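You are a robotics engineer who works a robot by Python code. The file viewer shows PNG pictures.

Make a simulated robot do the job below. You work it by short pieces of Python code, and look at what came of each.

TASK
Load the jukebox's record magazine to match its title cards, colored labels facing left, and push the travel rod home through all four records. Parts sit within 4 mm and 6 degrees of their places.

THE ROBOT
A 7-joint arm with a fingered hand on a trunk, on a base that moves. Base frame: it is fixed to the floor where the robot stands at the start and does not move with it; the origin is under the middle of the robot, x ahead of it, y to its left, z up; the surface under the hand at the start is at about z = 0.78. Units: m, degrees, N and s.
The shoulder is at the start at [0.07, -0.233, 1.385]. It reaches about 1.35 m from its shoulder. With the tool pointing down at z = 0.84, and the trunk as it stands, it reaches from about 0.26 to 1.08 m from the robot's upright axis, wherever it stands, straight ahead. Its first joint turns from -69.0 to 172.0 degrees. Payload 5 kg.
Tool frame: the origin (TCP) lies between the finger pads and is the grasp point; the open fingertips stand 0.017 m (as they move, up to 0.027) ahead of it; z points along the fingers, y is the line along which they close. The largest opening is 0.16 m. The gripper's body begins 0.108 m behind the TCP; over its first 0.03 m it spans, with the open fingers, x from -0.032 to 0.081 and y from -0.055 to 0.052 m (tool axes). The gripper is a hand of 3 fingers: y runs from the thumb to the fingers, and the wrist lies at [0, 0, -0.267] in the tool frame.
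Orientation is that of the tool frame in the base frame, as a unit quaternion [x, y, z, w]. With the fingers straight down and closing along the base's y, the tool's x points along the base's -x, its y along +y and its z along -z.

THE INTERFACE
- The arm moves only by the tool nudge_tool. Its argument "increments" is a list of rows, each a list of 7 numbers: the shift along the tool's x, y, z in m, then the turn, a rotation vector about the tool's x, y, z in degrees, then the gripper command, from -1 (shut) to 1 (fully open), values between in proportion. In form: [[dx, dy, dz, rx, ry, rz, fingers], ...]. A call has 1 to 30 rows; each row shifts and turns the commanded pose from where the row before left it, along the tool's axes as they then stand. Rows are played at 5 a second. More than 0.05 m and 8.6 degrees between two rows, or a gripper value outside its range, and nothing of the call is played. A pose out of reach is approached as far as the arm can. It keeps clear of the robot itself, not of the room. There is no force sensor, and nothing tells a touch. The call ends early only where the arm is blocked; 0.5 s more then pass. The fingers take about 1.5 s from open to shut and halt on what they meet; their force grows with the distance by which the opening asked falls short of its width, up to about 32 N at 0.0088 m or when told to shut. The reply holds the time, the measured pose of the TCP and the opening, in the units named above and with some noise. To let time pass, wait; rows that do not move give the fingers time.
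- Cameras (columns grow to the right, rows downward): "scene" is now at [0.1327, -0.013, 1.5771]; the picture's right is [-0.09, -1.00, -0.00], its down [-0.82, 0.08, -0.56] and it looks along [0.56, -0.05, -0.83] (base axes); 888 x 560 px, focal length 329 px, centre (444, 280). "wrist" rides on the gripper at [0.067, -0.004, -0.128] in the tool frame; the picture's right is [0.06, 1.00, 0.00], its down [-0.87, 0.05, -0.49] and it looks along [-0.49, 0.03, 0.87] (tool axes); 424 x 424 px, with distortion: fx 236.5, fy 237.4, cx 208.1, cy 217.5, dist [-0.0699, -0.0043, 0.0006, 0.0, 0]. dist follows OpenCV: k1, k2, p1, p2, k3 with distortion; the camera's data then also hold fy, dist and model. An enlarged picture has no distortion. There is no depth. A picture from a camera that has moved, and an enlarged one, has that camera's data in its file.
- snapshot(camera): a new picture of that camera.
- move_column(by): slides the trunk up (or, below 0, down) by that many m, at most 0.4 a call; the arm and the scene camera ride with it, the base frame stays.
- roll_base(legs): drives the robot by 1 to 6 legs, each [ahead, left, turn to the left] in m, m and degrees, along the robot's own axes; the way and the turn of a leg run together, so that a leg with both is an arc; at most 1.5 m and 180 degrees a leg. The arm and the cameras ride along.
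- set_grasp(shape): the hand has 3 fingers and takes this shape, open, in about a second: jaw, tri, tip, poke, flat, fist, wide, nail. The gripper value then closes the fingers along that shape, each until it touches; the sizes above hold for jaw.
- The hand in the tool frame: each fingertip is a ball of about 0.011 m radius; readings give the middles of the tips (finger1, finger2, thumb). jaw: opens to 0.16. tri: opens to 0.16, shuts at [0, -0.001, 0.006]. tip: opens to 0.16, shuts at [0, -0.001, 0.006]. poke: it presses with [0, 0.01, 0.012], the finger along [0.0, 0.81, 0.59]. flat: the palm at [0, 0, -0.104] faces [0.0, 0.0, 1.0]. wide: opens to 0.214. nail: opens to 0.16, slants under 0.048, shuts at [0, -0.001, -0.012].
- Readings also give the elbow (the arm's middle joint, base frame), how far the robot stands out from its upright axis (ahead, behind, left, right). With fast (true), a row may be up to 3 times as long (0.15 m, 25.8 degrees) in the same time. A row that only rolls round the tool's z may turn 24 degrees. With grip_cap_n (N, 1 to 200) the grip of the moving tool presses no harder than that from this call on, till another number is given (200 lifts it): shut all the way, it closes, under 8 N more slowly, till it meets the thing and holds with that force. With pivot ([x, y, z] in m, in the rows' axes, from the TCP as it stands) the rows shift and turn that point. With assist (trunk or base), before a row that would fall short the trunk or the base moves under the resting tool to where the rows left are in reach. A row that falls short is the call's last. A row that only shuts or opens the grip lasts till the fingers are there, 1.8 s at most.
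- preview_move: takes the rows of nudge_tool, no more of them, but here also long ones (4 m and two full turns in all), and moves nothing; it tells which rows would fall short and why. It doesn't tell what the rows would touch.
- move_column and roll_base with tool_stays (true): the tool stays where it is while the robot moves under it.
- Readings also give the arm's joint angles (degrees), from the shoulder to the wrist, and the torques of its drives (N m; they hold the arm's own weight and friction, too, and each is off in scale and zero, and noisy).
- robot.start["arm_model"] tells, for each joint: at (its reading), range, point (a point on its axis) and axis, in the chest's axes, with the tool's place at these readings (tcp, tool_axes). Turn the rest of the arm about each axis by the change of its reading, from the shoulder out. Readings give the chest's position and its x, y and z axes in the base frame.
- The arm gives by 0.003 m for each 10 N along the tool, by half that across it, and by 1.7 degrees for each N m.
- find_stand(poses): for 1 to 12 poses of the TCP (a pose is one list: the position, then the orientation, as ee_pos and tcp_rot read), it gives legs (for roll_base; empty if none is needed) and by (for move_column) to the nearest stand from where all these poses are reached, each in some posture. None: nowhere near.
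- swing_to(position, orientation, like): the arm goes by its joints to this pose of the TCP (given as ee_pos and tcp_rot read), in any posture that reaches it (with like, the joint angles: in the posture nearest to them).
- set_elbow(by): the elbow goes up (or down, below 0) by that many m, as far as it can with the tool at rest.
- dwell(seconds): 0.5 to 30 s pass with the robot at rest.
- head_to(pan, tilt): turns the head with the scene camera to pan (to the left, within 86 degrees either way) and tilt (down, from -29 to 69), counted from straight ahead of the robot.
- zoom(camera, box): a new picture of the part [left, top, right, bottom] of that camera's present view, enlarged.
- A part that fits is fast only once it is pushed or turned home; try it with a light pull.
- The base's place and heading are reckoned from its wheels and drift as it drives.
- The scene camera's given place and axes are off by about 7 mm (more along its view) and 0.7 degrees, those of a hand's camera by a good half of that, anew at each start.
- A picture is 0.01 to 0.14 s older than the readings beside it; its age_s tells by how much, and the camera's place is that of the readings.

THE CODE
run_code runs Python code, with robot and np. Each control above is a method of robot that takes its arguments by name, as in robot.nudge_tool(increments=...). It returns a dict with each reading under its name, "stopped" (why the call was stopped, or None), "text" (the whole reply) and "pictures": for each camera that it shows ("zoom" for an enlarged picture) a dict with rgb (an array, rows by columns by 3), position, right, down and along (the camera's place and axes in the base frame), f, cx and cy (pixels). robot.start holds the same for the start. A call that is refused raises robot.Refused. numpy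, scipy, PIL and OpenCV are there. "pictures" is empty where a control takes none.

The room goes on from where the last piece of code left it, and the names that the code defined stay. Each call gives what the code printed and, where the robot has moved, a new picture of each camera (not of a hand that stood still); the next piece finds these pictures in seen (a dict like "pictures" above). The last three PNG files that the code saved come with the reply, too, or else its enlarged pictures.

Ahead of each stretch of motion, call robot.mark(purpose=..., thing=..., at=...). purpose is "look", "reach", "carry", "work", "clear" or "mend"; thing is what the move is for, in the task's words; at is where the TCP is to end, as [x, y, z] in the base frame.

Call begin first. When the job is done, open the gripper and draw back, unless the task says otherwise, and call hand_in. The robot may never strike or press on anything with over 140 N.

Request:
begin()

```text
The code runs in /workdir/runs/start0.
clock: 0.0
ee_pos: [0.6653, -0.1959, 1.0935]
tcp_rot: [-0.001, 1.0, 0.0, -0.001]
finger_gap: 0.1601
shape: jaw
fingertips: [[0.0148, 0.0897, 0.0068], [-0.0153, 0.0895, 0.0065], [0.0009, -0.0922, 0.0051]]
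joint angles: [105.6, 42.2, -101.5, 118.4, -83.8, 9.5, 75.5]
joint torques: [48.74, -4.0, 19.73, -2.8, -0.11, 0.15, -0.04]
elbow: [0.4937, -0.5824, 1.4943]
trunk travel left (down, up): [-0.775, 0.165]
robot x, y, heading: [-0.0028, 0.0043, -0.1]
stands out: [0.718, 0.28, 0.28, 0.676]
chest position: [0.0052, -0.0057, 1.3841]
chest axes: [[1.0, 0.0, -0.0044], [0.0, 1.0, 0.004], [0.0044, -0.004, 1.0]]
head pan, tilt: [-5.1, 55.5]
at 0 s; pictures: scene, wrist
```

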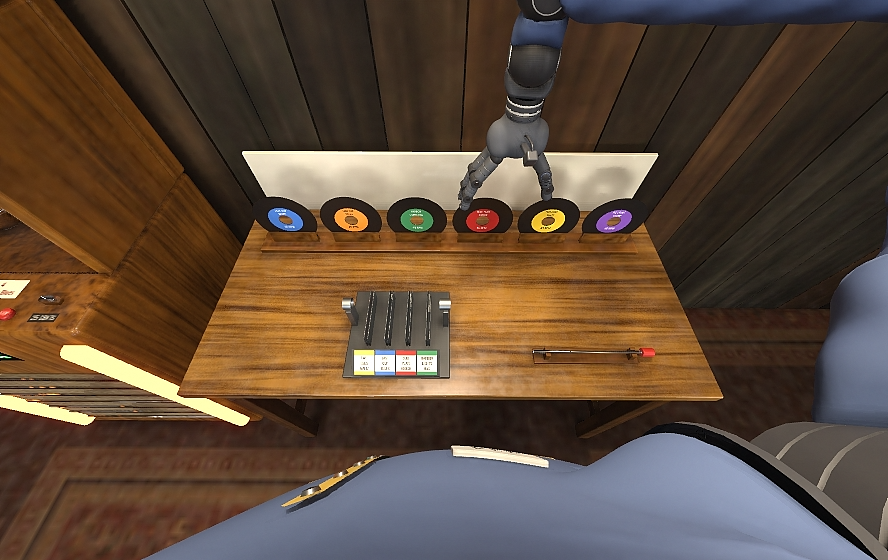

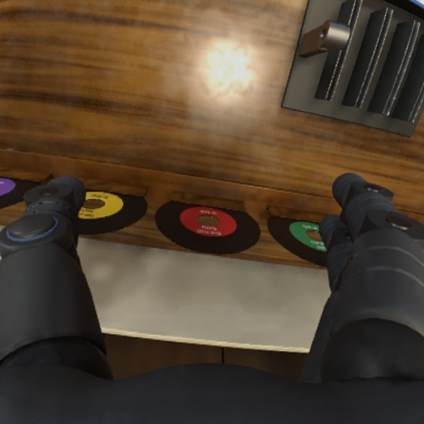

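```python
import numpy as np, cv2
from PIL import Image
print(robot.start.keys())
print(robot.start['arm_model'])
for k,v in robot.start['pictures'].items():
    print(k,{a:b for a,b in v.items() if a!='rgb'})
def Z(cam,box,name=None):
    r=robot.zoom(camera=cam,box=box)
    p=r['pictures']['zoom']
    if name: Image.fromarray(p['rgb']).save(name)
    return p
z1=Z('scene',[325,275,475,390],'z1.png')
print({a:b for a,b in z1.items() if a!='rgb'}, z1['rgb'].shape)
z2=Z('scene',[245,170,455,270],'z2.png')
z3=Z('scene',[440,170,660,270],'z3.png')
```

```text
dict_keys(['stopped', 'text', 'clock', 'ee_pos', 'tcp_rot', 'finger_gap', 'shape', 'fingertips', 'joint angles', 'joint torques', 'elbow', 'trunk travel left (down, up)', 'robot x, y, heading', 'stands out', 'chest position', 'chest axes', 'head pan, tilt', 'pictures', 'arm_model'])
{'at': [105.65, 42.23, -101.54, 118.42, -83.82, 9.46, 75.55], 'range': [[-66.0, 170.0], [-23.0, 147.0], [-147.0, 147.0], [2.0, 144.0], [-84.0, 84.0], [-115.0, 115.0], [-172.0, 172.0]], 'point': [[0.0639, -0.1398, 0.0014], [0.0639, -0.2277, 0.0017], [0.1839, -0.3408, 0.0364], [0.4898, -0.5774, 0.1166], [0.6387, -0.1805, 0.0761], [0.6544, -0.185, -0.0167], [0.6548, -0.1854, -0.0717]], 'axis': [[0.0, -1.0, 0.004], [0.2739, -0.0038, -0.9617], [0.7121, -0.6713, 0.2055], [-0.139, 0.1521, 0.9785], [0.9538, -0.2452, 0.1736], [0.2498, 0.9683, -0.0049], [0.0078, -0.0071, -0.9999]], 'slides': [False, False, False, False, False, False, False], 'tcp': [0.6565, -0.1869, -0.2834], 'tool_axes': [[-1.0, 0.0002, -0.0078], [0.0002, 1.0, -0.0071], [0.0078, -0.0071, -0.9999]]}
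scene {'position': array([ 0.1327, -0.013 ,  1.5771]), 'right': array([-0.0888, -0.996 , -0.0036]), 'down': array([-0.8238,  0.0755, -0.5619]), 'along': array([ 0.5599, -0.0469, -0.8272]), 'f': 328.8, 'cx': 444.0, 'cy': 280.0, 'age_s': 0.023}
wrist {'position': array([ 0.5995, -0.2006,  1.221 ]), 'right': array([-6.230e-02,  9.981e-01,  9.000e-04]), 'down': array([0.8705, 0.0539, 0.4893]), 'along': array([ 0.4883,  0.0313, -0.8722]), 'f': 236.5, 'cx': 208.1, 'cy': 217.5, 'fy': 237.4, 'dist': array([-0.0699, -0.0043,  0.0006,  0.    ,  0.    ]), 'model': 'radial', 'age_s': 0.038}
{'position': array([ 0.1327, -0.013 ,  1.5771]), 'right': array([-0.0888, -0.996 , -0.0036]), 'down': array([-0.8238,  0.0755, -0.5619]), 'along': array([ 0.5599, -0.0469, -0.8272]), 'f': 1601.3, 'cx': 658.3, 'cy': 24.3, 'age_s': 0.023} (560, 888, 3)
at 0 s; pictures: z1.png, z2.png, z3.png
```

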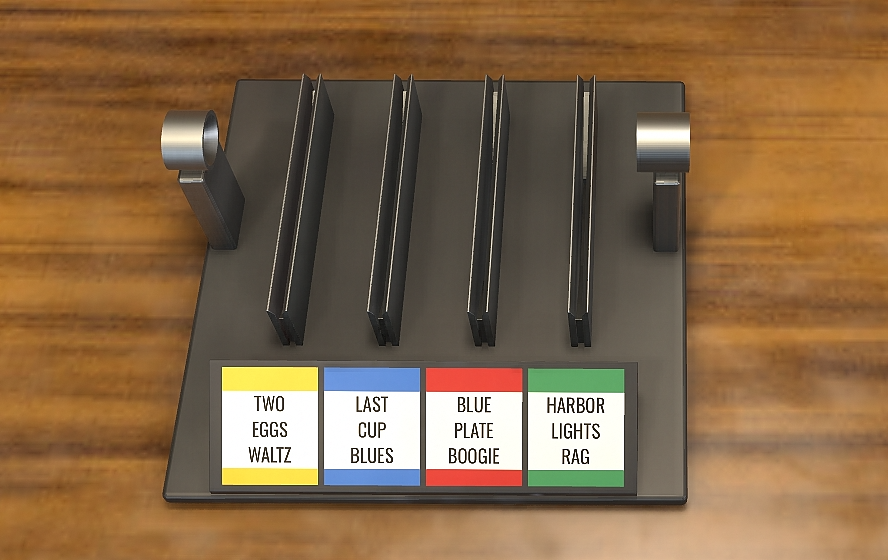

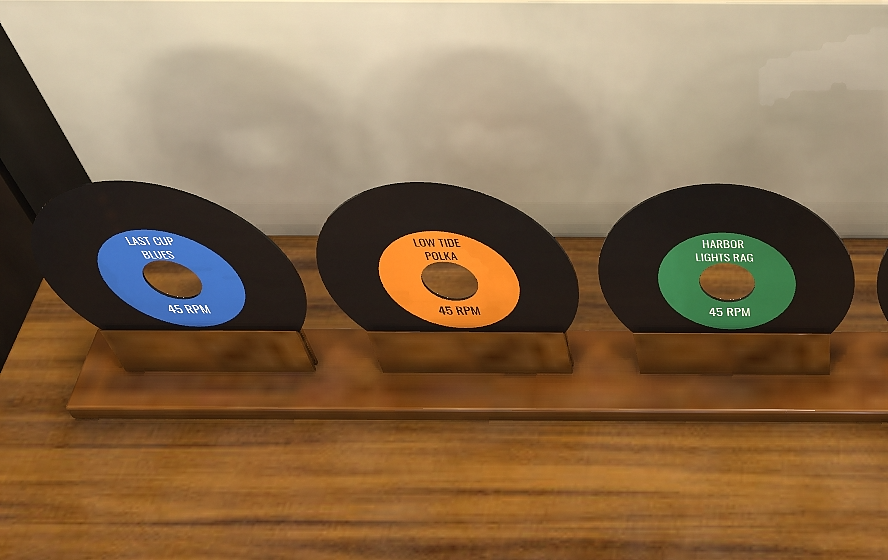

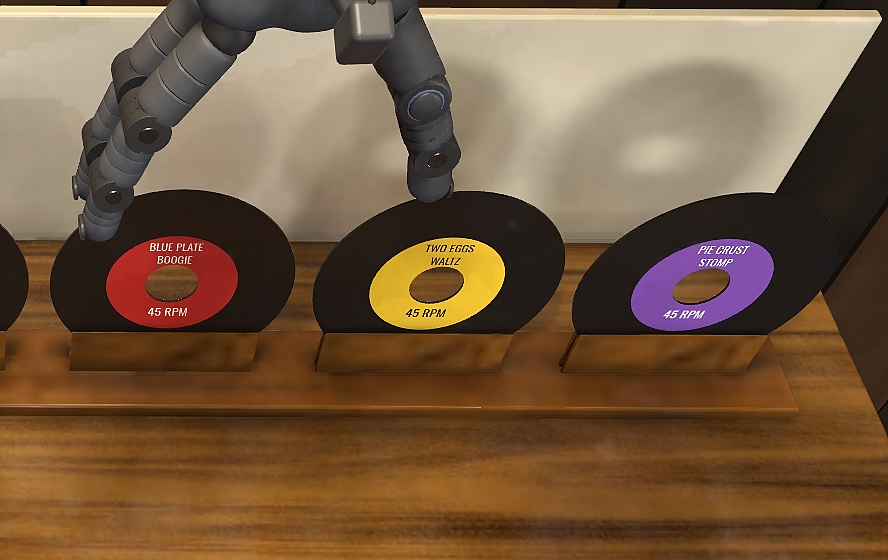

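```python
z4=Z('scene',[520,310,668,403],'z4.png')
z5=Z('wrist',[260,0,424,164],'z5.png')
z6=Z('wrist',[110,140,310,340],'z6.png')
for z in (z4,z5,z6): print({a:b for a,b in z.items() if a!='rgb'}, z['rgb'].shape)
```

```text
{'position': array([ 0.1327, -0.013 ,  1.5771]), 'right': array([-0.0888, -0.996 , -0.0036]), 'down': array([-0.8238,  0.0755, -0.5619]), 'along': array([ 0.5599, -0.0469, -0.8272]), 'f': 1973.0, 'cx': -456.0, 'cy': -179.0, 'age_s': 0.023} (560, 888, 3)
{'position': array([ 0.5995, -0.2006,  1.221 ]), 'right': array([-6.230e-02,  9.981e-01,  9.000e-04]), 'down': array([0.8705, 0.0539, 0.4893]), 'along': array([ 0.4883,  0.0313, -0.8722]), 'f': 431.2, 'cx': -95.3, 'cy': 522.0, 'age_s': 0.038} (424, 424, 3)
{'position': array([ 0.5995, -0.2006,  1.221 ]), 'right': array([-6.230e-02,  9.981e-01,  9.000e-04]), 'down': array([0.8705, 0.0539, 0.4893]), 'along': array([ 0.4883,  0.0313, -0.8722]), 'f': 484.5, 'cx': 207.7, 'cy': 163.5, 'age_s': 0.038} (424, 424, 3)
at 0 s; pictures: z4.png, z5.png, z6.png
```

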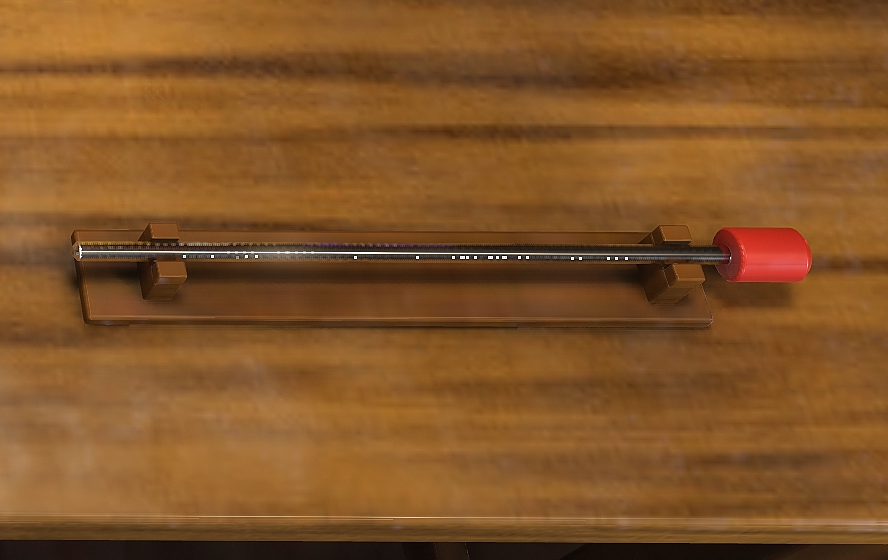

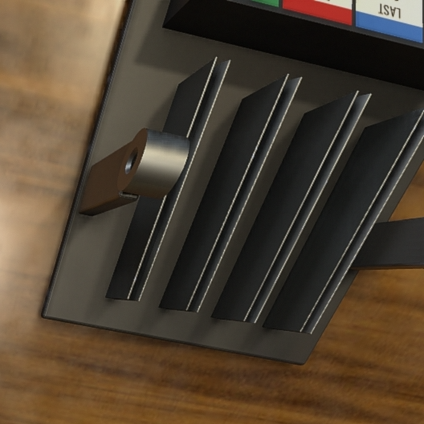

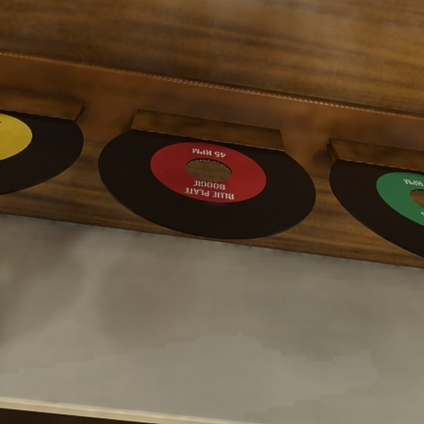

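```python
def ray(p,u,v):
    if 'dist' in p and p.get('dist') is not None:
        K=np.array([[p['f'],0,p['cx']],[0,p['fy'],p['cy']],[0,0,1]])
        x,y=cv2.undistortPoints(np.array([[[u,v]]],float),K,np.array(p['dist'],float))[0,0]
    else:
        x,y=(u-p['cx'])/p['f'],(v-p['cy'])/p['f']
    d=np.array(p['along'])+x*np.array(p['right'])+y*np.array(p['down'])
    return np.array(p['position'],float),d/np.linalg.norm(d)
def onz(p,u,v,z):
    o,d=ray(p,u,v); return o+d*(z-o[2])/d[2]
def tri(*obs):
    A=np.zeros((3,3));b=np.zeros(3);rs=[]
    for p,u,v in obs:
        o,d=ray(p,u,v);M=np.eye(3)-np.outer(d,d);A+=M;b+=M@o;rs.append((o,M))
    X=np.linalg.solve(A,b)
    return X,[round(float(np.linalg.norm(M@(X-o))),4) for o,M in rs]
def proj(p,X):
    X=np.atleast_2d(X)-np.array(p['position'])
    c=np.stack([X@np.array(p['right']),X@np.array(p['down']),X@np.array(p['along'])],1)
    if 'dist' in p and p.get('dist') is not None:
        K=np.array([[p['f'],0,p['cx']],[0,p['fy'],p['cy']],[0,0,1]])
        return cv2.projectPoints(c,np.zeros(3),np.zeros(3),K,np.array(p['dist'],float))[0][:,0]
    return np.stack([p['cx']+p['f']*c[:,0]/c[:,2],p['cy']+p['f']*c[:,1]/c[:,2]],1)
np.set_printoptions(precision=4,suppress=True,linewidth=160)
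S0=robot.start['pictures']['scene'];W0=robot.start['pictures']['wrist']
print('plate far right',tri((z1,684,82),(z5,43,317)))
print('plate far left',tri((z1,237,80),(z5,303,364)))
print('red hole',tri((z3,171,283),(z6,209,169)))
for n,(a,b) in dict(s4R=((595,75),(128,299)),s4L=((579,75),(138,300)),s3R=((505,75),(187,310)),s1L=((303,74),(311,333)),s4Rn=((589,313),(216,57)),s4Ln=((570,313),(230,60))).items():
    print(n,tri((z1,*a),(z5,*b)))
for uv in [(178,396),(722,399),(646,225),(253,222)]: print(onz(S0,*uv,0.78))
z7=Z('scene',[385,285,465,335],'z7.png')
z8=Z('scene',[333,285,413,335],'z8.png')
z9=Z('wrist',[290,0,370,80],'z9.png')
```

```text
plate far right (array([ 0.6222, -0.071 ,  0.7897]), [0.0027, 0.0027])
plate far left (array([0.6478, 0.1883, 0.7869]), [0.0031, 0.0031])
red hole (array([ 0.7965, -0.1843,  0.883 ]), [0.0036, 0.0036])
s4R (array([ 0.603 , -0.0195,  0.8345]), [0.0026, 0.0026])
s4L (array([ 0.6034, -0.011 ,  0.8346]), [0.003, 0.003])
s3R (array([0.6076, 0.0301, 0.8346]), [0.0022, 0.0022])
s1L (array([0.6184, 0.1407, 0.8334]), [0.0027, 0.0027])
s4Rn (array([ 0.4635, -0.0069,  0.8345]), [0.0021, 0.0021])
s4Ln (array([0.4644, 0.0026, 0.8346]), [0.0021, 0.0021])
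[0.3986 0.5993 0.78  ]
[ 0.2767 -0.6775  0.78  ]
[ 0.8298 -0.7407  0.78  ]
[0.9636 0.5561 0.78  ]
at 0 s; pictures: z7.png, z8.png, z9.png
```

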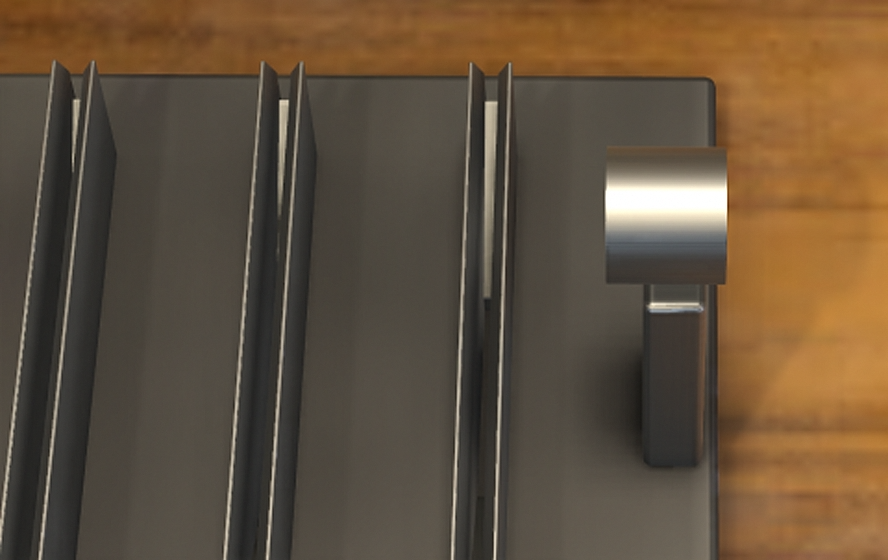

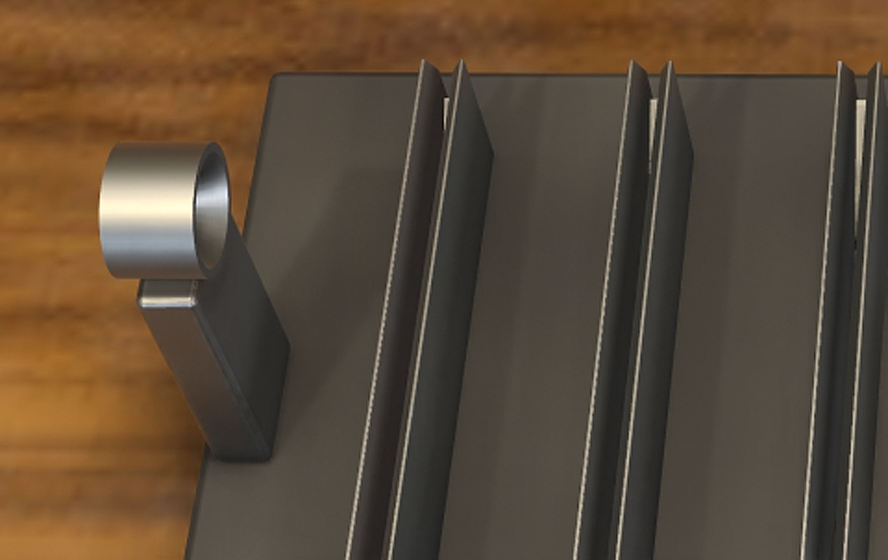

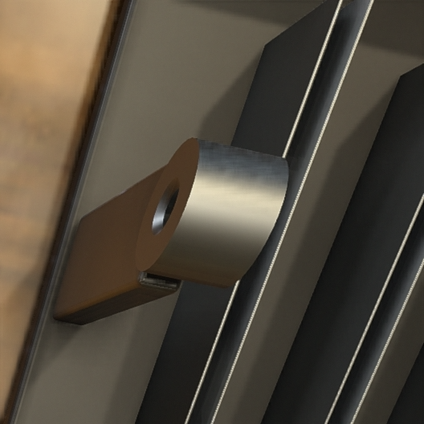

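```python
zr=Z('scene',[410,172,558,265],'zr.png')
zb=Z('scene',[235,172,383,265],'zb.png')
zy=Z('scene',[490,172,638,265],'zy.png')
zg=Z('scene',[345,172,493,265])
zm=Z('scene',[325,280,473,373])
zm2=Z('scene',[325,295,473,388])
wr=Z('wrist',[148,170,268,290])
wy=Z('wrist',[40,150,160,270])
wg=Z('wrist',[250,180,370,300])
wm=Z('wrist',[275,0,424,149])
```

```text
at 0 s; pictures: zr.png, zb.png, zy.png
```

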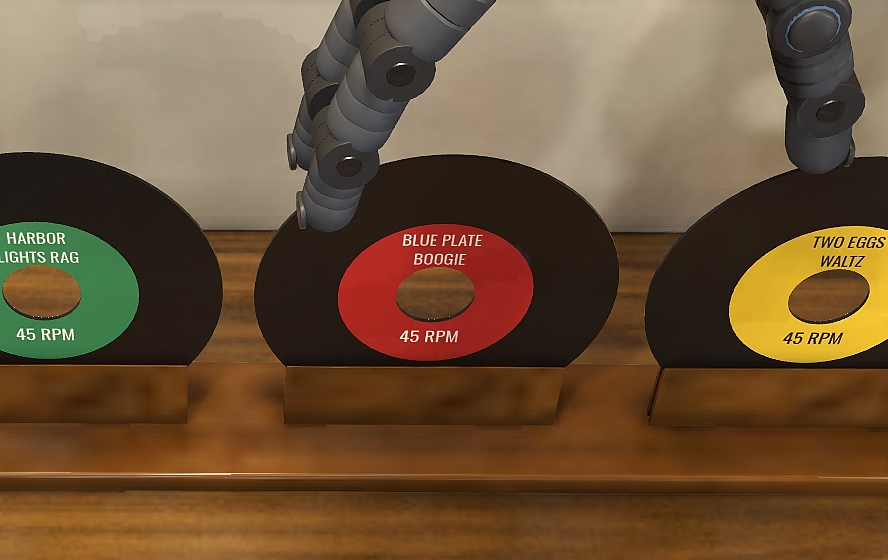

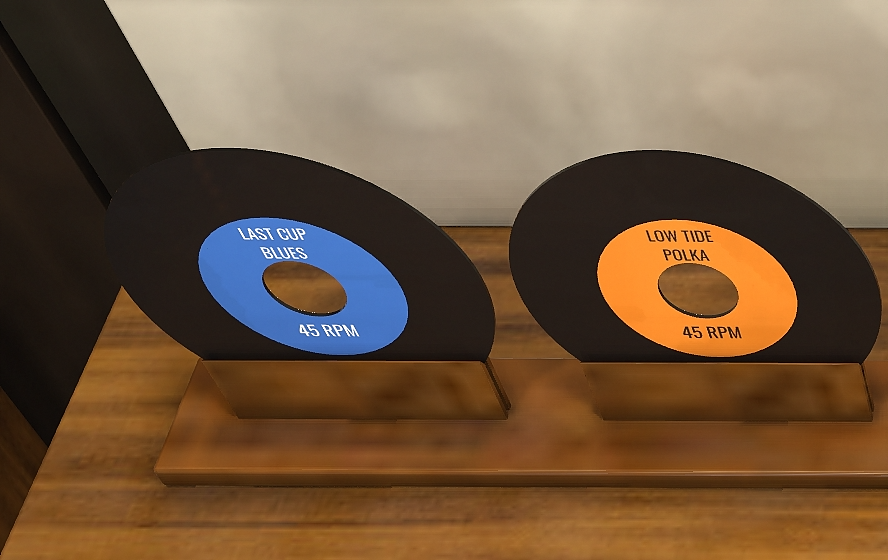

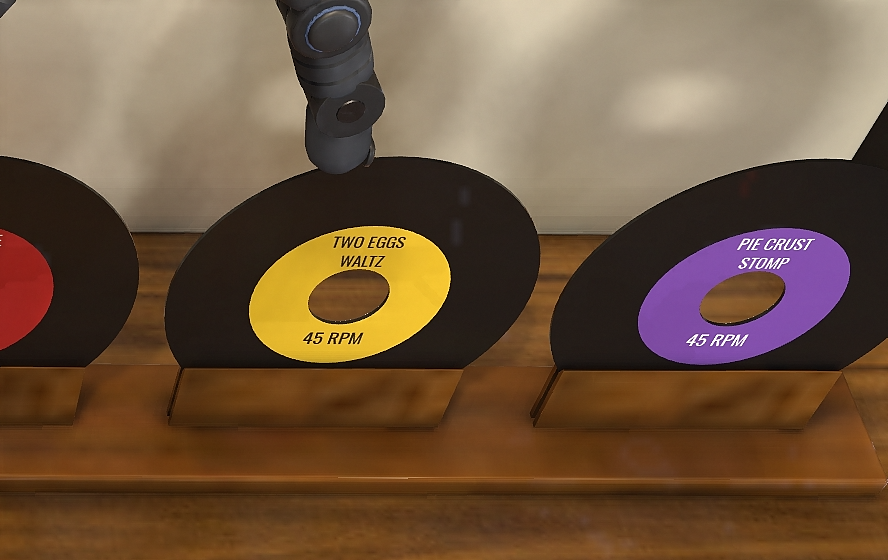

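```python
from scipy.optimize import least_squares
from scipy.spatial.transform import Rotation as Rot
def label_contour(p,seed,tol=0.12):
    im=cv2.GaussianBlur(p['rgb'].astype(np.float32),(0,0),0.8)
    c=np.median(im[seed[1]-2:seed[1]+3,seed[0]-2:seed[0]+3].reshape(-1,3),0)
    val=im@c/(c@c)
    m=(val>0.6).astype(np.uint8)
    n,lab=cv2.connectedComponents(m,connectivity=4)
    mm=(lab==lab[seed[1],seed[0]]).astype(np.uint8)
    cs,_=cv2.findContours(mm,cv2.RETR_EXTERNAL,cv2.CHAIN_APPROX_NONE)
    return max(cs,key=len)[:,0].astype(float)
def ell(p,seed):
    c=label_contour(p,seed); e=cv2.fitEllipse(c.astype(np.float32)); return c,e
for n,p,s in [('r',zr,(365,300)),('b',zb,(225,265)),('y',zy,(275,310))]:
    c,e=ell(p,s); print(n,len(c),e)
for n,p in [('zg',zg),('wr',wr),('wy',wy),('wg',wg)]:
    Image.fromarray(p['rgb']).save(n+'.png')
Image.fromarray(np.hstack([wy['rgb'],wr['rgb'],wg['rgb']])).save('w3.png')
Image.fromarray(zg['rgb']).save('zg.png')
Image.fromarray(wm['rgb']).resize((848,848),Image.LANCZOS).save('wm.png')
```

```text
r 476 ((435.005615234375, 291.77716064453125), (134.5651092529297, 195.89198303222656), 83.12889862060547)
b 492 ((302.7562561035156, 285.8004150390625), (120.76276397705078, 218.15142822265625), 110.31533813476562)
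y 483 ((349.4549255371094, 293.8782958984375), (128.55548095703125, 205.87782287597656), 74.02437591552734)
at 0 s; pictures: w3.png, zg.png, wm.png
```

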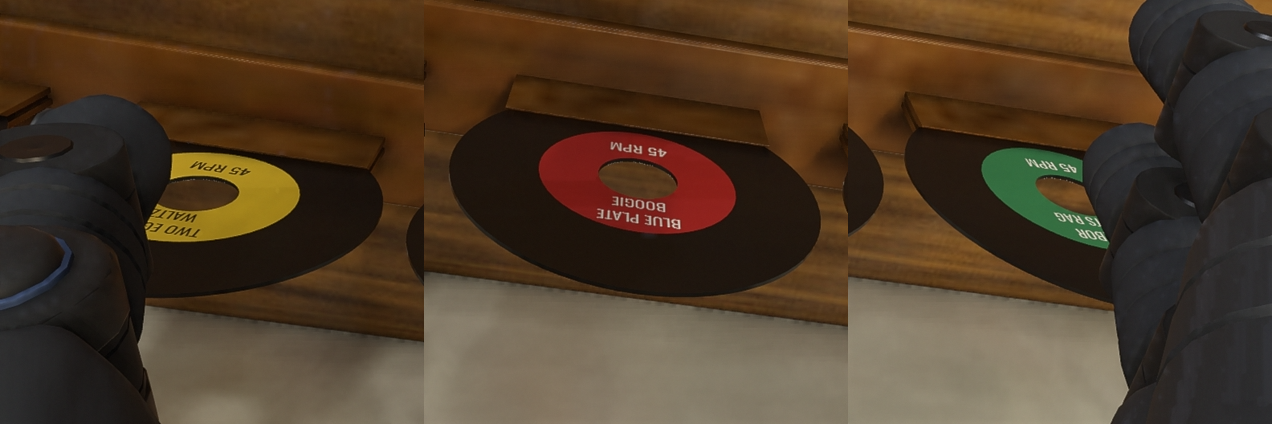

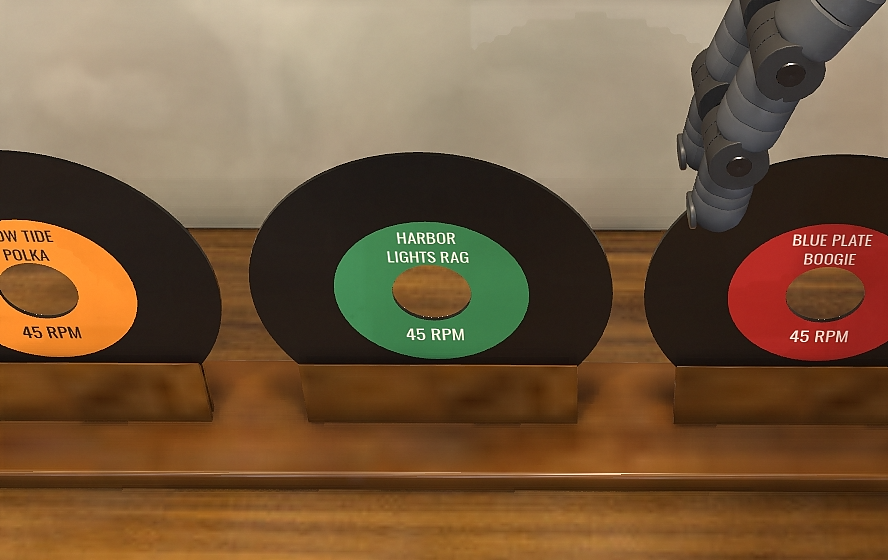

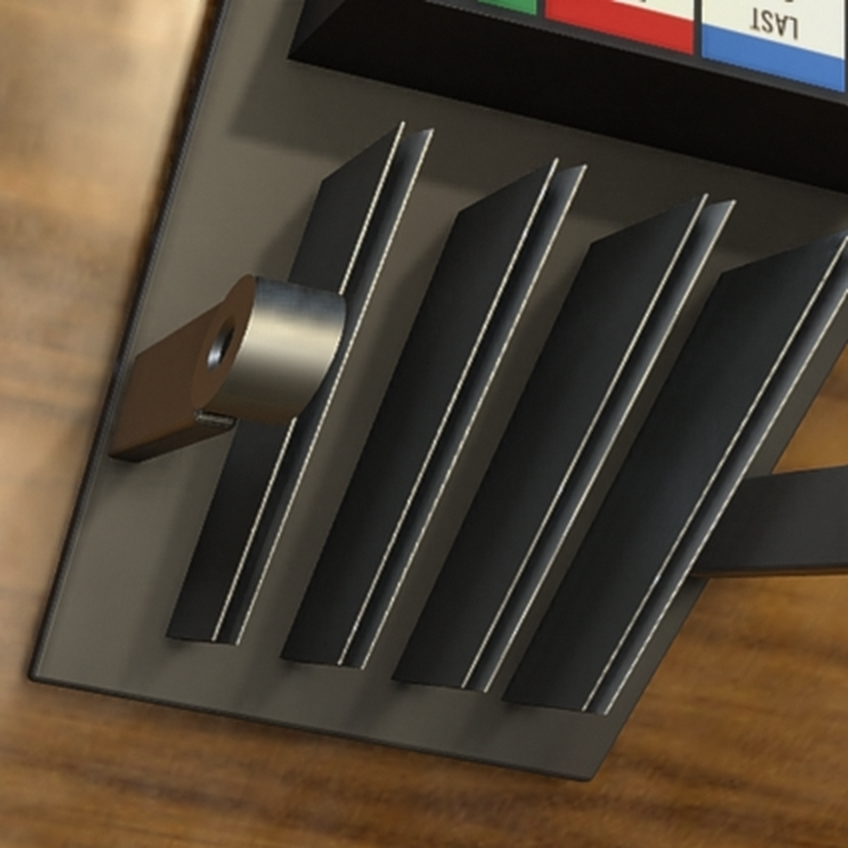

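```python
def corr(p,d):
    R=np.stack([p['right'],p['down'],p['along']],1).astype(float)
    U,_,Vt=np.linalg.svd(R);R=U@Vt
    R2=R@Rot.from_rotvec(np.radians(d[3:6])).as_matrix()
    q={k:v for k,v in p.items()}
    q['position']=np.array(p['position'])+R@(np.array(d[:3])*1e-3)
    q['right'],q['down'],q['along']=R2.T
    return q
def crop(p,box,k=4,name='c.png'):
    l,t,r,b=box
    im=Image.fromarray(p['rgb'][t:b,l:r]).resize(((r-l)*k,(b-t)*k),Image.BICUBIC); im.save(name)
zn=Z('scene',[355,325,445,380],'zn.png')
zf=Z('scene',[450,150,560,220],'zf.png')
print(ell(zg,(360,290))[1], ell(wr,(140,180))[1])
zc=Z('wrist',[330,0,424,94]); Image.fromarray(zc['rgb']).resize((848,848),Image.LANCZOS).save('zc.png')
```

```text
((430.8731994628906, 289.79132080078125), (135.2061309814453, 194.9779815673828), 95.69204711914062) ((213.09567260742188, 182.3809814453125), (96.1859130859375, 200.1089630126953), 100.5401382446289)
at 0 s; pictures: zn.png, zf.png, zc.png
```

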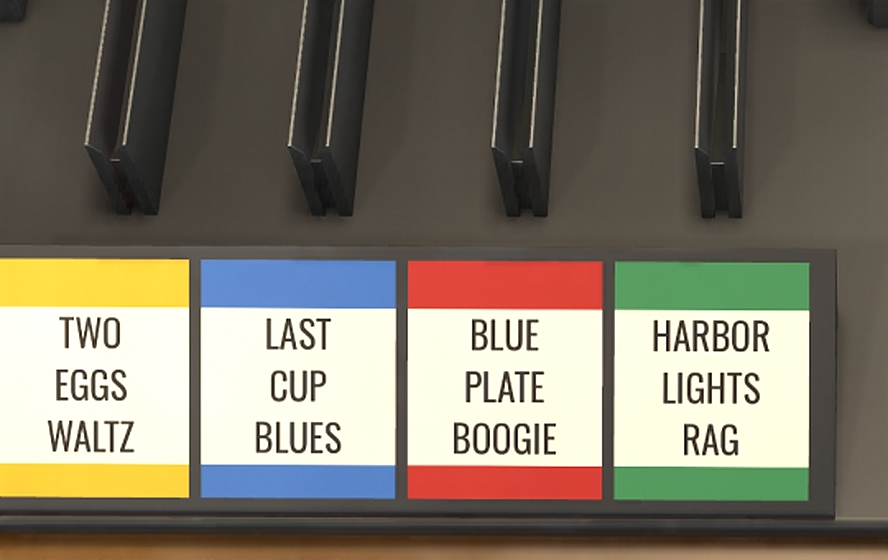

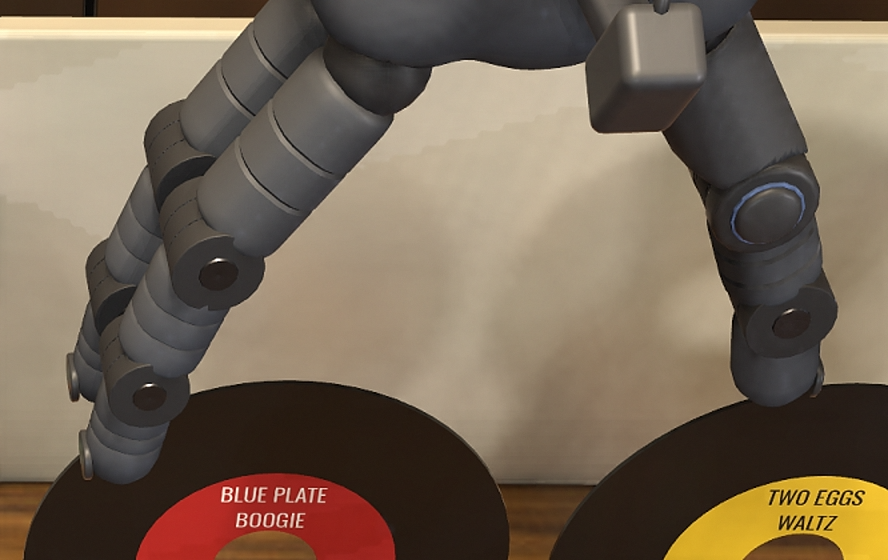

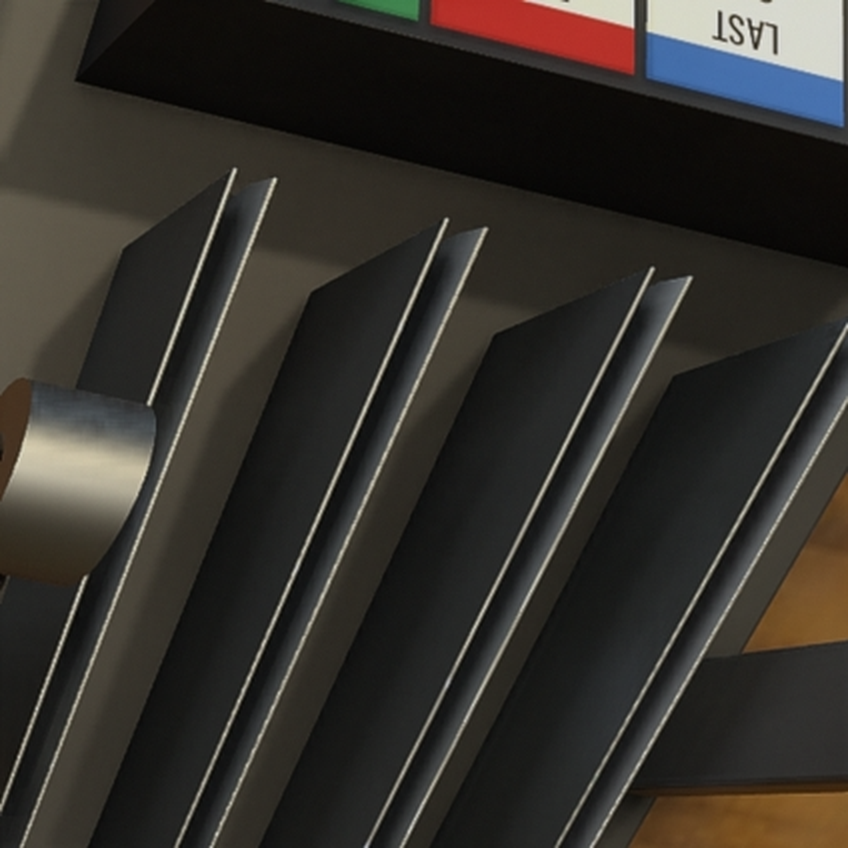

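```python
P0=dict(mx=0.54,my=0.065,myaw=-5.4,mz=0.8345,pitch=0.05,L=0.14,w=0.009,
        ryaw=-5.4,rx=0.7965,ry=-0.184,rz=0.883,rl=0.046,rv_b=0.59,rv_g=0.195,rv_y=-0.195,plz=0.79,plu=0.09,plv=0.13)
for i in range(6): P0['s%d'%i]=0.;P0['w%d'%i]=0.
def UV(a): a=np.radians(a); return np.array([np.cos(a),np.sin(a),0]),np.array([-np.sin(a),np.cos(a),0])
EZ=np.array([0,0,1.])
def mag(P,u,v,z): U,V=UV(P['myaw']); return np.array([P['mx'],P['my'],0])+U*u+V*v+EZ*z
def slotv(P,i): return (2.5-i)*P['pitch']
def corner(P,i,side,end): return mag(P,end*P['L']/2,slotv(P,i)+side*P['w']/2,P['mz'])
def recc(P,k):
    U,V=UV(P['ryaw']); return np.array([P['rx'],P['ry'],P['rz']])+V*(0 if k=='r' else P['rv_'+k])
def camof(P,kind,p): return corr(p,[P[kind+str(i)] for i in range(6)])
OBS=[] # (kind,pic,fn,uv,sigma)
def addc(kind,p,end,lst,sc=1,sig=1.0):
    for (i,s),uv in lst.items():
        OBS.append((kind,p,(lambda P,i=i,s=s,end=end:corner(P,i,s,end)),np.array(uv)/sc,sig))
addc('s',z7,1,{(2,1):(54,61),(2,-1):(93,61),(3,1):(262,62),(3,-1):(302,62),(4,1):(471,63),(4,-1):(511,63)},sig=1.5)
addc('s',z8,1,{(1,1):(423,59),(1,-1):(462,59),(2,1):(632,60),(2,-1):(671,60)},sig=1.5)
addc('s',zn,-1,{(1,1):(85,146),(1,-1):(123,146),(2,1):(289,147),(2,-1):(327,147),(3,1):(492,148),(3,-1):(531,148),(4,1):(696,149),(4,-1):(734,149)},sig=1.5)
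addc('w',zc,-1,{(4,-1):(235,169),(4,1):(275,179),(3,-1):(446,219),(3,1):(486,228),(2,-1):(652,268),(2,1):(691,277)},sc=2,sig=1)
addc('w',wm,1,{(4,-1):(214,640),(4,1):(238,644),(3,-1):(339,664),(3,1):(362,668),(2,-1):(463,687),(2,1):(486,691),(1,-1):(584,709),(1,1):(606,713)},sc=2,sig=1)
Rt0=Rot.from_quat(robot.start['tcp_rot']);T0=np.array(robot.start['ee_pos']);ft=np.array(robot.start['fingertips'])
print(proj(zf,T0+Rt0.apply(ft)), proj(W0,T0+Rt0.apply(ft)))
CIRC=[('s',zr,'r',ell(zr,(365,300))[0]),('s',zb,'b',ell(zb,(225,265))[0]),('s',zy,'y',ell(zy,(275,310))[0]),('s',zg,'g',ell(zg,(360,290))[0]),('w',wr,'r',ell(wr,(140,180))[0])]
def rays(p,uv):
    d=p['along'][None]+((uv[:,0]-p['cx'])/p['f'])[:,None]*p['right'][None]+((uv[:,1]-p['cy'])/p['f'])[:,None]*p['down'][None]
    return d
EXTRA=[]
def resid(P):
    r=[];cache={}
    def C(kind,p):
        if id(p) not in cache: cache[id(p)]=camof(P,kind,p)
        return cache[id(p)]
    for kind,p,fn,uv,sig in OBS:
        r+=list((proj(C(kind,p),fn(P))[0]-uv)/sig)
    U,V=UV(P['ryaw'])
    for kind,p,k,c in CIRC:
        q=C(kind,p);cc=recc(P,k);uv=c[np.linspace(0,len(c)-1,24).astype(int)]
        d=rays(q,uv);t=((cc-q['position'])@U)/(d@U);X=q['position']+d*t[:,None]
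        r+=list((np.linalg.norm(X-cc,axis=1)-P['rl'])/0.0008)
    for f in EXTRA: r+=list(f(P,C))
    r+=[P['s0']/5,P['s1']/5,P['s2']/7,P['s3']/.5,P['s4']/.5,P['s5']/.5]
    r+=[P['w0']/2.5,P['w1']/2.5,P['w2']/4,P['w3']/.3,P['w4']/.3,P['w5']/.3]
    r+=[(P[k]-P0[k])/ (10 if 'yaw' in k else 0.1) for k in P if not(k[0] in 'sw' and k[1:].isdigit())]
    return np.array(r)
def solve(P,show=True):
    ks=list(P);x0=np.array([P[k] for k in ks])
    s=least_squares(lambda x:resid(dict(zip(ks,x))),x0,x_scale='jac',loss='soft_l1',f_scale=2)
    sd=np.sqrt(np.diag(np.linalg.pinv(s.jac.T@s.jac)))
    if show:
        print('rms',np.sqrt(np.mean(s.fun**2)));print(', '.join('%s %.4f(%.4f)'%(k,a,b) for k,a,b in zip(ks,s.x,sd)))
    return dict(zip(ks,s.x))
P=solve(dict(P0))
for k in 'bgry': print(k,recc(P,k))
```

```text
[[138.9147 446.4153]
 [125.3548 368.6376]
 [796.8899 361.7524]] [[352.156  191.495 ]
 [337.0687 232.0044]
 [ 62.9143 196.9344]]
rms 0.31649513224734005
mx 0.5363(0.0030), my 0.0635(0.0038), myaw -5.6293(0.2571), mz 0.8326(0.0069), pitch 0.0502(0.0006), L 0.1397(0.0017), w 0.0095(0.0002), ryaw -5.6232(0.2724), rx 0.7926(0.0052), ry -0.1880(0.0027), rz 0.8789(0.0069), rl 0.0468(0.0006), rv_b 0.5720(0.0075), rv_g 0.1907(0.0025), rv_y -0.1906(0.0025), plz 0.7900(0.1000), plu 0.0900(0.1000), plv 0.1300(0.1000), s0 0.5538(3.3021), w0 0.1937(2.3332), s1 -1.9711(3.6136), w1 -0.4478(2.3585), s2 -0.6983(6.3924), w2 0.3616(3.8188), s3 -0.5443(0.1733), w3 0.4079(0.1898), s4 0.3591(0.1721), w4 -0.1211(0.1815), s5 0.0071(0.2178), w5 -0.1460(0.2249)
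b [0.8486 0.3812 0.8789]
g [0.8112 0.0017 0.8789]
r [ 0.7926 -0.188   0.8789]
y [ 0.7739 -0.3777  0.8789]
at 0 s; pictures: none, as the robot has not moved
```

```python
def draw(p,q,pts=(),circles=(),lines=(),k=2):
    im=cv2.resize(p['rgb'],None,fx=k,fy=k,interpolation=cv2.INTER_CUBIC)
    im=np.ascontiguousarray(im)
    f=lambda X:((proj(q,X)+0.5)*k-0.5)
    for X in pts:
        for u in f(X): cv2.circle(im,(int(round(u[0]*16)),int(round(u[1]*16))),32,(0,255,0),-1,cv2.LINE_AA,4)
    for L in lines:
        cv2.polylines(im,[np.round(f(L)*16).astype(np.int32)],False,(0,255,255),1,cv2.LINE_AA,4)
    return im
def circ(c,n,r,N=60):
    n=np.array(n,float);n/=np.linalg.norm(n);a=np.cross(n,[0.3,0.5,0.8]);a/=np.linalg.norm(a);b=np.cross(n,a)
    t=np.linspace(0,2*np.pi,N);return np.array(c)+r*(np.cos(t)[:,None]*a+np.sin(t)[:,None]*b)
def sph(q,c,r): return circ(c,np.array(c)-q['position'],r)
def gam(im,g=0.55): return (255*(im/255.)**g).astype(np.uint8)
tips=T0+Rt0.apply(ft)
wt=Z('wrist',[20,155,110,245]);wf=Z('wrist',[305,155,395,245])
ims=[]
for p in (wt,wf):
    q=camof(P,'w',p);ims.append(gam(draw(p,q,pts=[tips],lines=[sph(q,t,0.011) for t in tips],k=2)))
Image.fromarray(np.hstack(ims)).save('a.png')
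q=camof(P,'s',zf);Image.fromarray(draw(zf,q,pts=[tips],lines=[sph(q,t,0.011) for t in tips],k=2)).save('b.png')
```

```text
at 0 s; pictures: a.png, b.png
```

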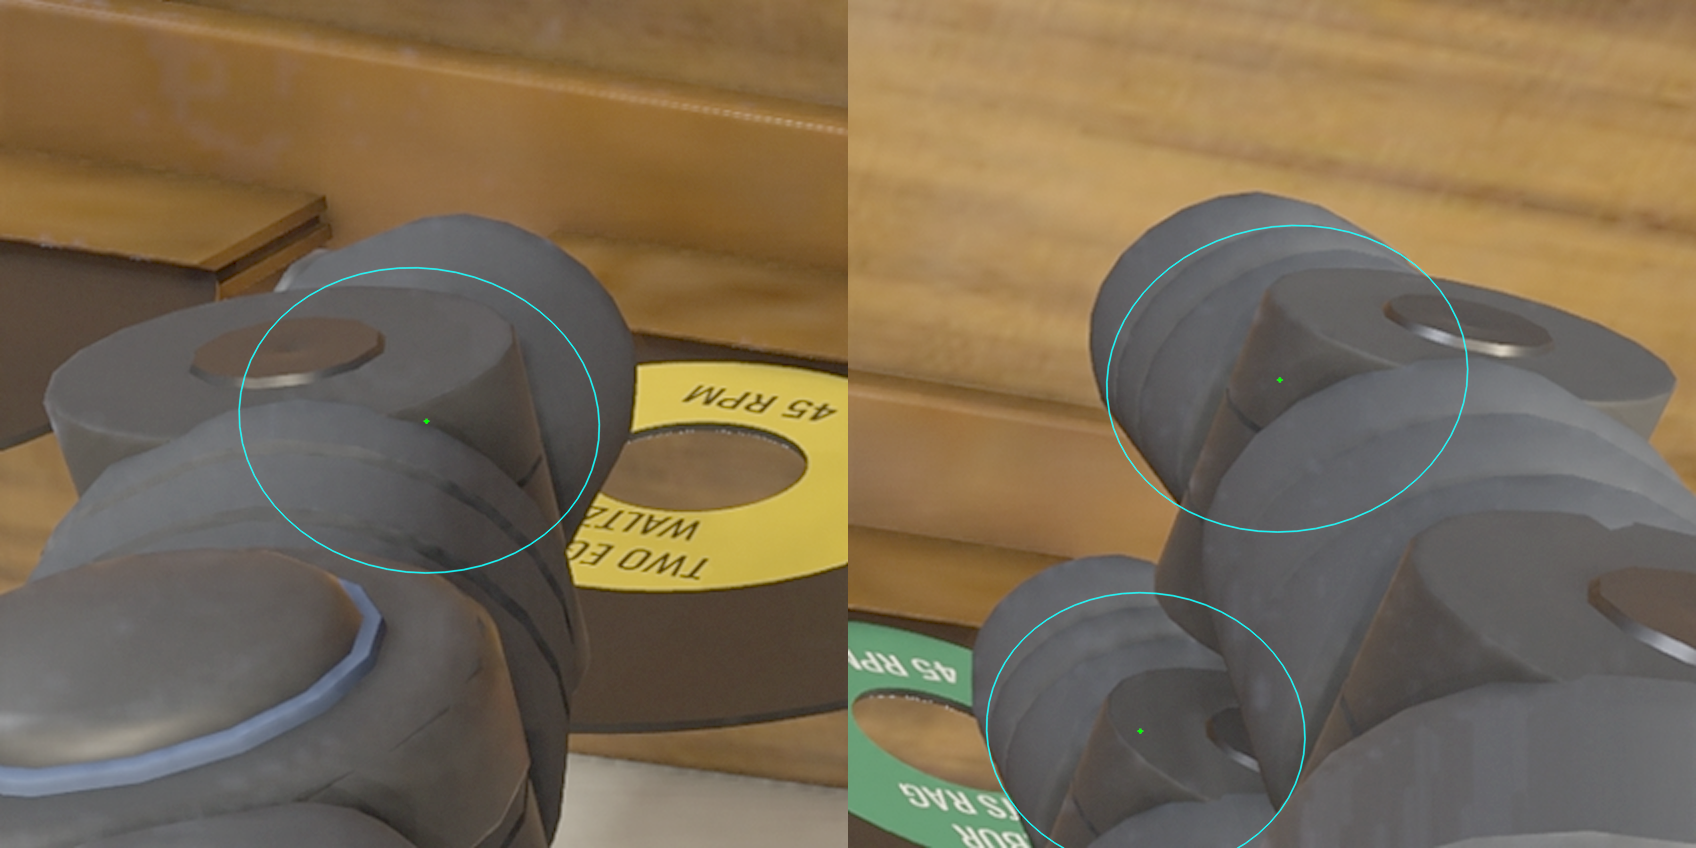

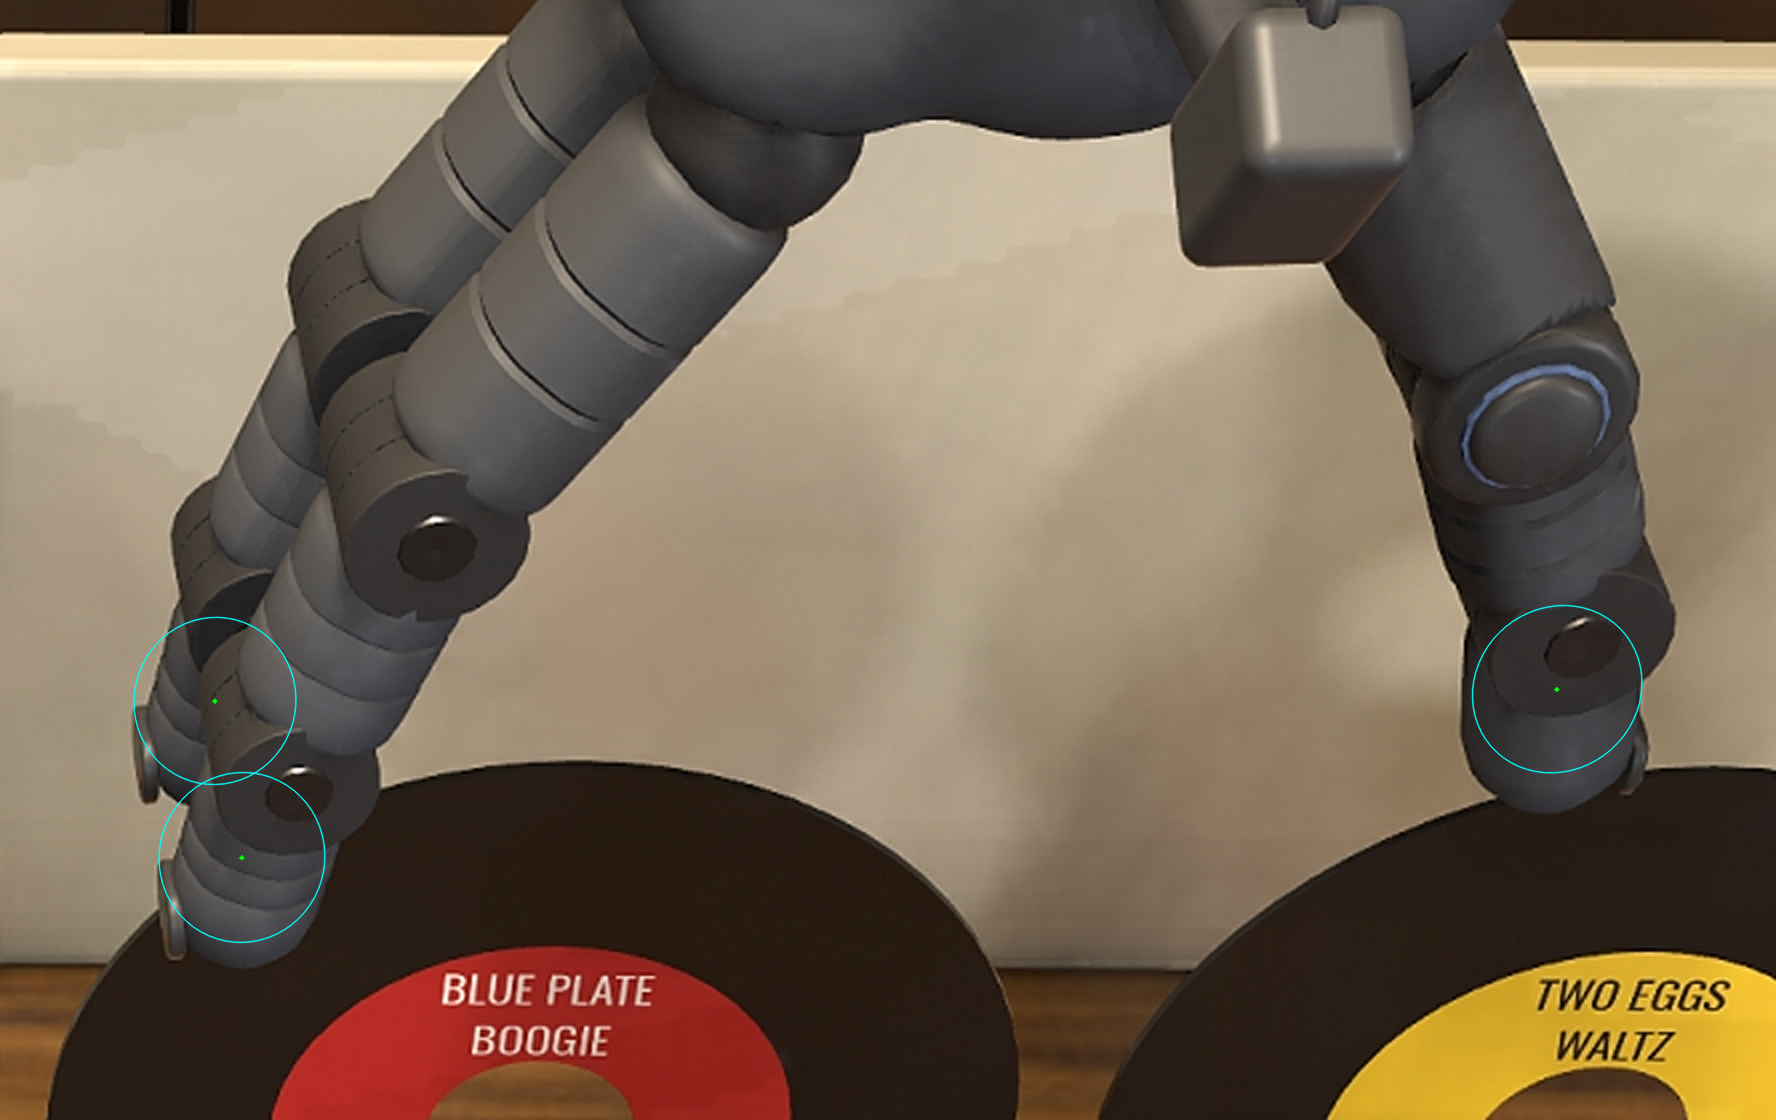

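```python
def SC(p): return camof(P,'s',p)
def WC(p): return camof(P,'w',p)
def tomag(X): U,V=UV(P['myaw']); d=np.array(X)-mag(P,0,0,0); return np.array([d@U,d@V,d[2]])
def onplane(q,u,v,pt,n): o,d=ray(q,u,v); return o+d*((np.array(pt)-o)@n)/(d@n)
U,V=UV(P['myaw'])
b=onz(SC(zr),240,231,0.778);print('board foot',b,tomag(b),'records',tomag(recc(P,'r')))
print('board top',onplane(SC(zf),100,32,b,U))
print('rec top',onplane(SC(zr),445,155,recc(P,'r'),U),'left',tomag(onplane(SC(zr),255,297,recc(P,'r'),U)),'right',tomag(onplane(SC(zr),619,275,recc(P,'r'),U)))
print('holder top',tomag(onplane(SC(zr),285,367,recc(P,'r')-0.006*U,U)),tomag(onplane(SC(zr),562,368,recc(P,'r')-0.006*U,U)),'foot',tomag(onplane(SC(zr),284,423,recc(P,'r')-0.006*U,U)))
print('plate',tomag(tri((SC(z7),716,78),(WC(wm),30/2,678/2))[0]),tomag(tri((SC(z8),271,73),(WC(wm),592/2,779/2))[0]))
for uv in [(606,147),(726,147),(606,283),(726,283)]: print('ringR',tomag(onplane(SC(z7),*uv,mag(P,0,0,0),U)))
for uv in [(118,143),(216,143),(113,278),(209,278)]: print('ringL',tomag(onplane(SC(z8),*uv,mag(P,0,0,0),U)))
print('hole',tomag(onplane(WC(z9),165,208,mag(P,0,0,0),U)))
for z in (0.81,0.82):
  print([tomag(onz(SC(z4),*uv,z)) for uv in [(72,251),(726,255),(806,255)]])
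def tool(yaw):  # fingers down, tool y pointing at heading yaw (deg)
    y=np.array([np.cos(np.radians(yaw)),np.sin(np.radians(yaw)),0]);z=-EZ
    return Rot.from_matrix(np.stack([np.cross(y,z),y,z],1))
def rel(p0,R0,p1,R1,g): return list(R0.inv().apply(np.array(p1)-p0))+list(np.degrees((R0.inv()*R1).as_rotvec()))+[g]
RG=tool(180+P['ryaw']);RS=tool(90+P['myaw'])
seq=[]
for k,i in (('r',3),('b',2),('y',1),('g',4)):
    c=recc(P,k);s=mag(P,0,slotv(P,i),0.95)
    seq+=[(c+EZ*0.13,RG),(c+EZ*0.07,RG),(c+EZ*0.15,RG),(s+EZ*0.09,RS),(s,RS),(s+EZ*0.07,RS)]
for n in (12,):
    rows=[];p,R=T0,Rt0
    for p1,R1 in seq[:n]: rows.append(rel(p,R,p1,R1,0));p,R=p1,R1
    print(robot.preview_move(increments=rows)['text'])
print(robot.find_stand(poses=[list(p)+list(R.as_quat()) for p,R in seq[1::3]])['text'])
```

```text
board foot [ 0.9462 -0.1108  0.778 ] [ 0.425  -0.1332  0.778 ] records [ 0.2797 -0.2252  0.8789]
board top [ 0.9432 -0.1411  0.9979]
rec top [ 0.793  -0.1839  0.9674] left [ 0.2797 -0.1382  0.8765] right [ 0.2797 -0.3119  0.8928]
holder top [ 0.2737 -0.1542  0.8329] [ 0.2737 -0.2931  0.8333] foot [ 0.2737 -0.1552  0.7896]
plate [ 0.094  -0.1301  0.7871] [0.0932 0.1296 0.7874]
ringR [ 0.     -0.1047  0.9117]
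ringR [ 0.     -0.1301  0.912 ]
ringR [ 0.     -0.1041  0.8514]
ringR [ 0.     -0.1311  0.8517]
ringL [0.     0.1213 0.9109]
ringL [-0.      0.1004  0.9111]
ringL [0.     0.1376 0.8508]
ringL [0.     0.1158 0.8511]
hole [-0.     -0.1291  0.8775]
[array([-0.0911, -0.3316,  0.81  ]), array([-0.0911, -0.5987,  0.81  ]), array([-0.0909, -0.6315,  0.81  ])]
[array([-0.095 , -0.3288,  0.82  ]), array([-0.0951, -0.5925,  0.82  ]), array([-0.0949, -0.6248,  0.82  ])]
would fall short: row 7, 8, 9 (row 7: joint 2, 5 at its end (1 is at the shoulder); short by 0.024 m and 4.0 degrees; another posture of the arm reaches the last pose; with assist the robot looks for a place from which the rows are in reach)
fingertips at the last pose, as now bent (base frame): [[0.533, 0.181, 1.014], [0.563, 0.178, 1.014], [0.53, -0.001, 1.016]]
legs: [[0.075, 0.15, 0.0]]
by: 0.0
at 0 s; pictures: scene, wrist
```

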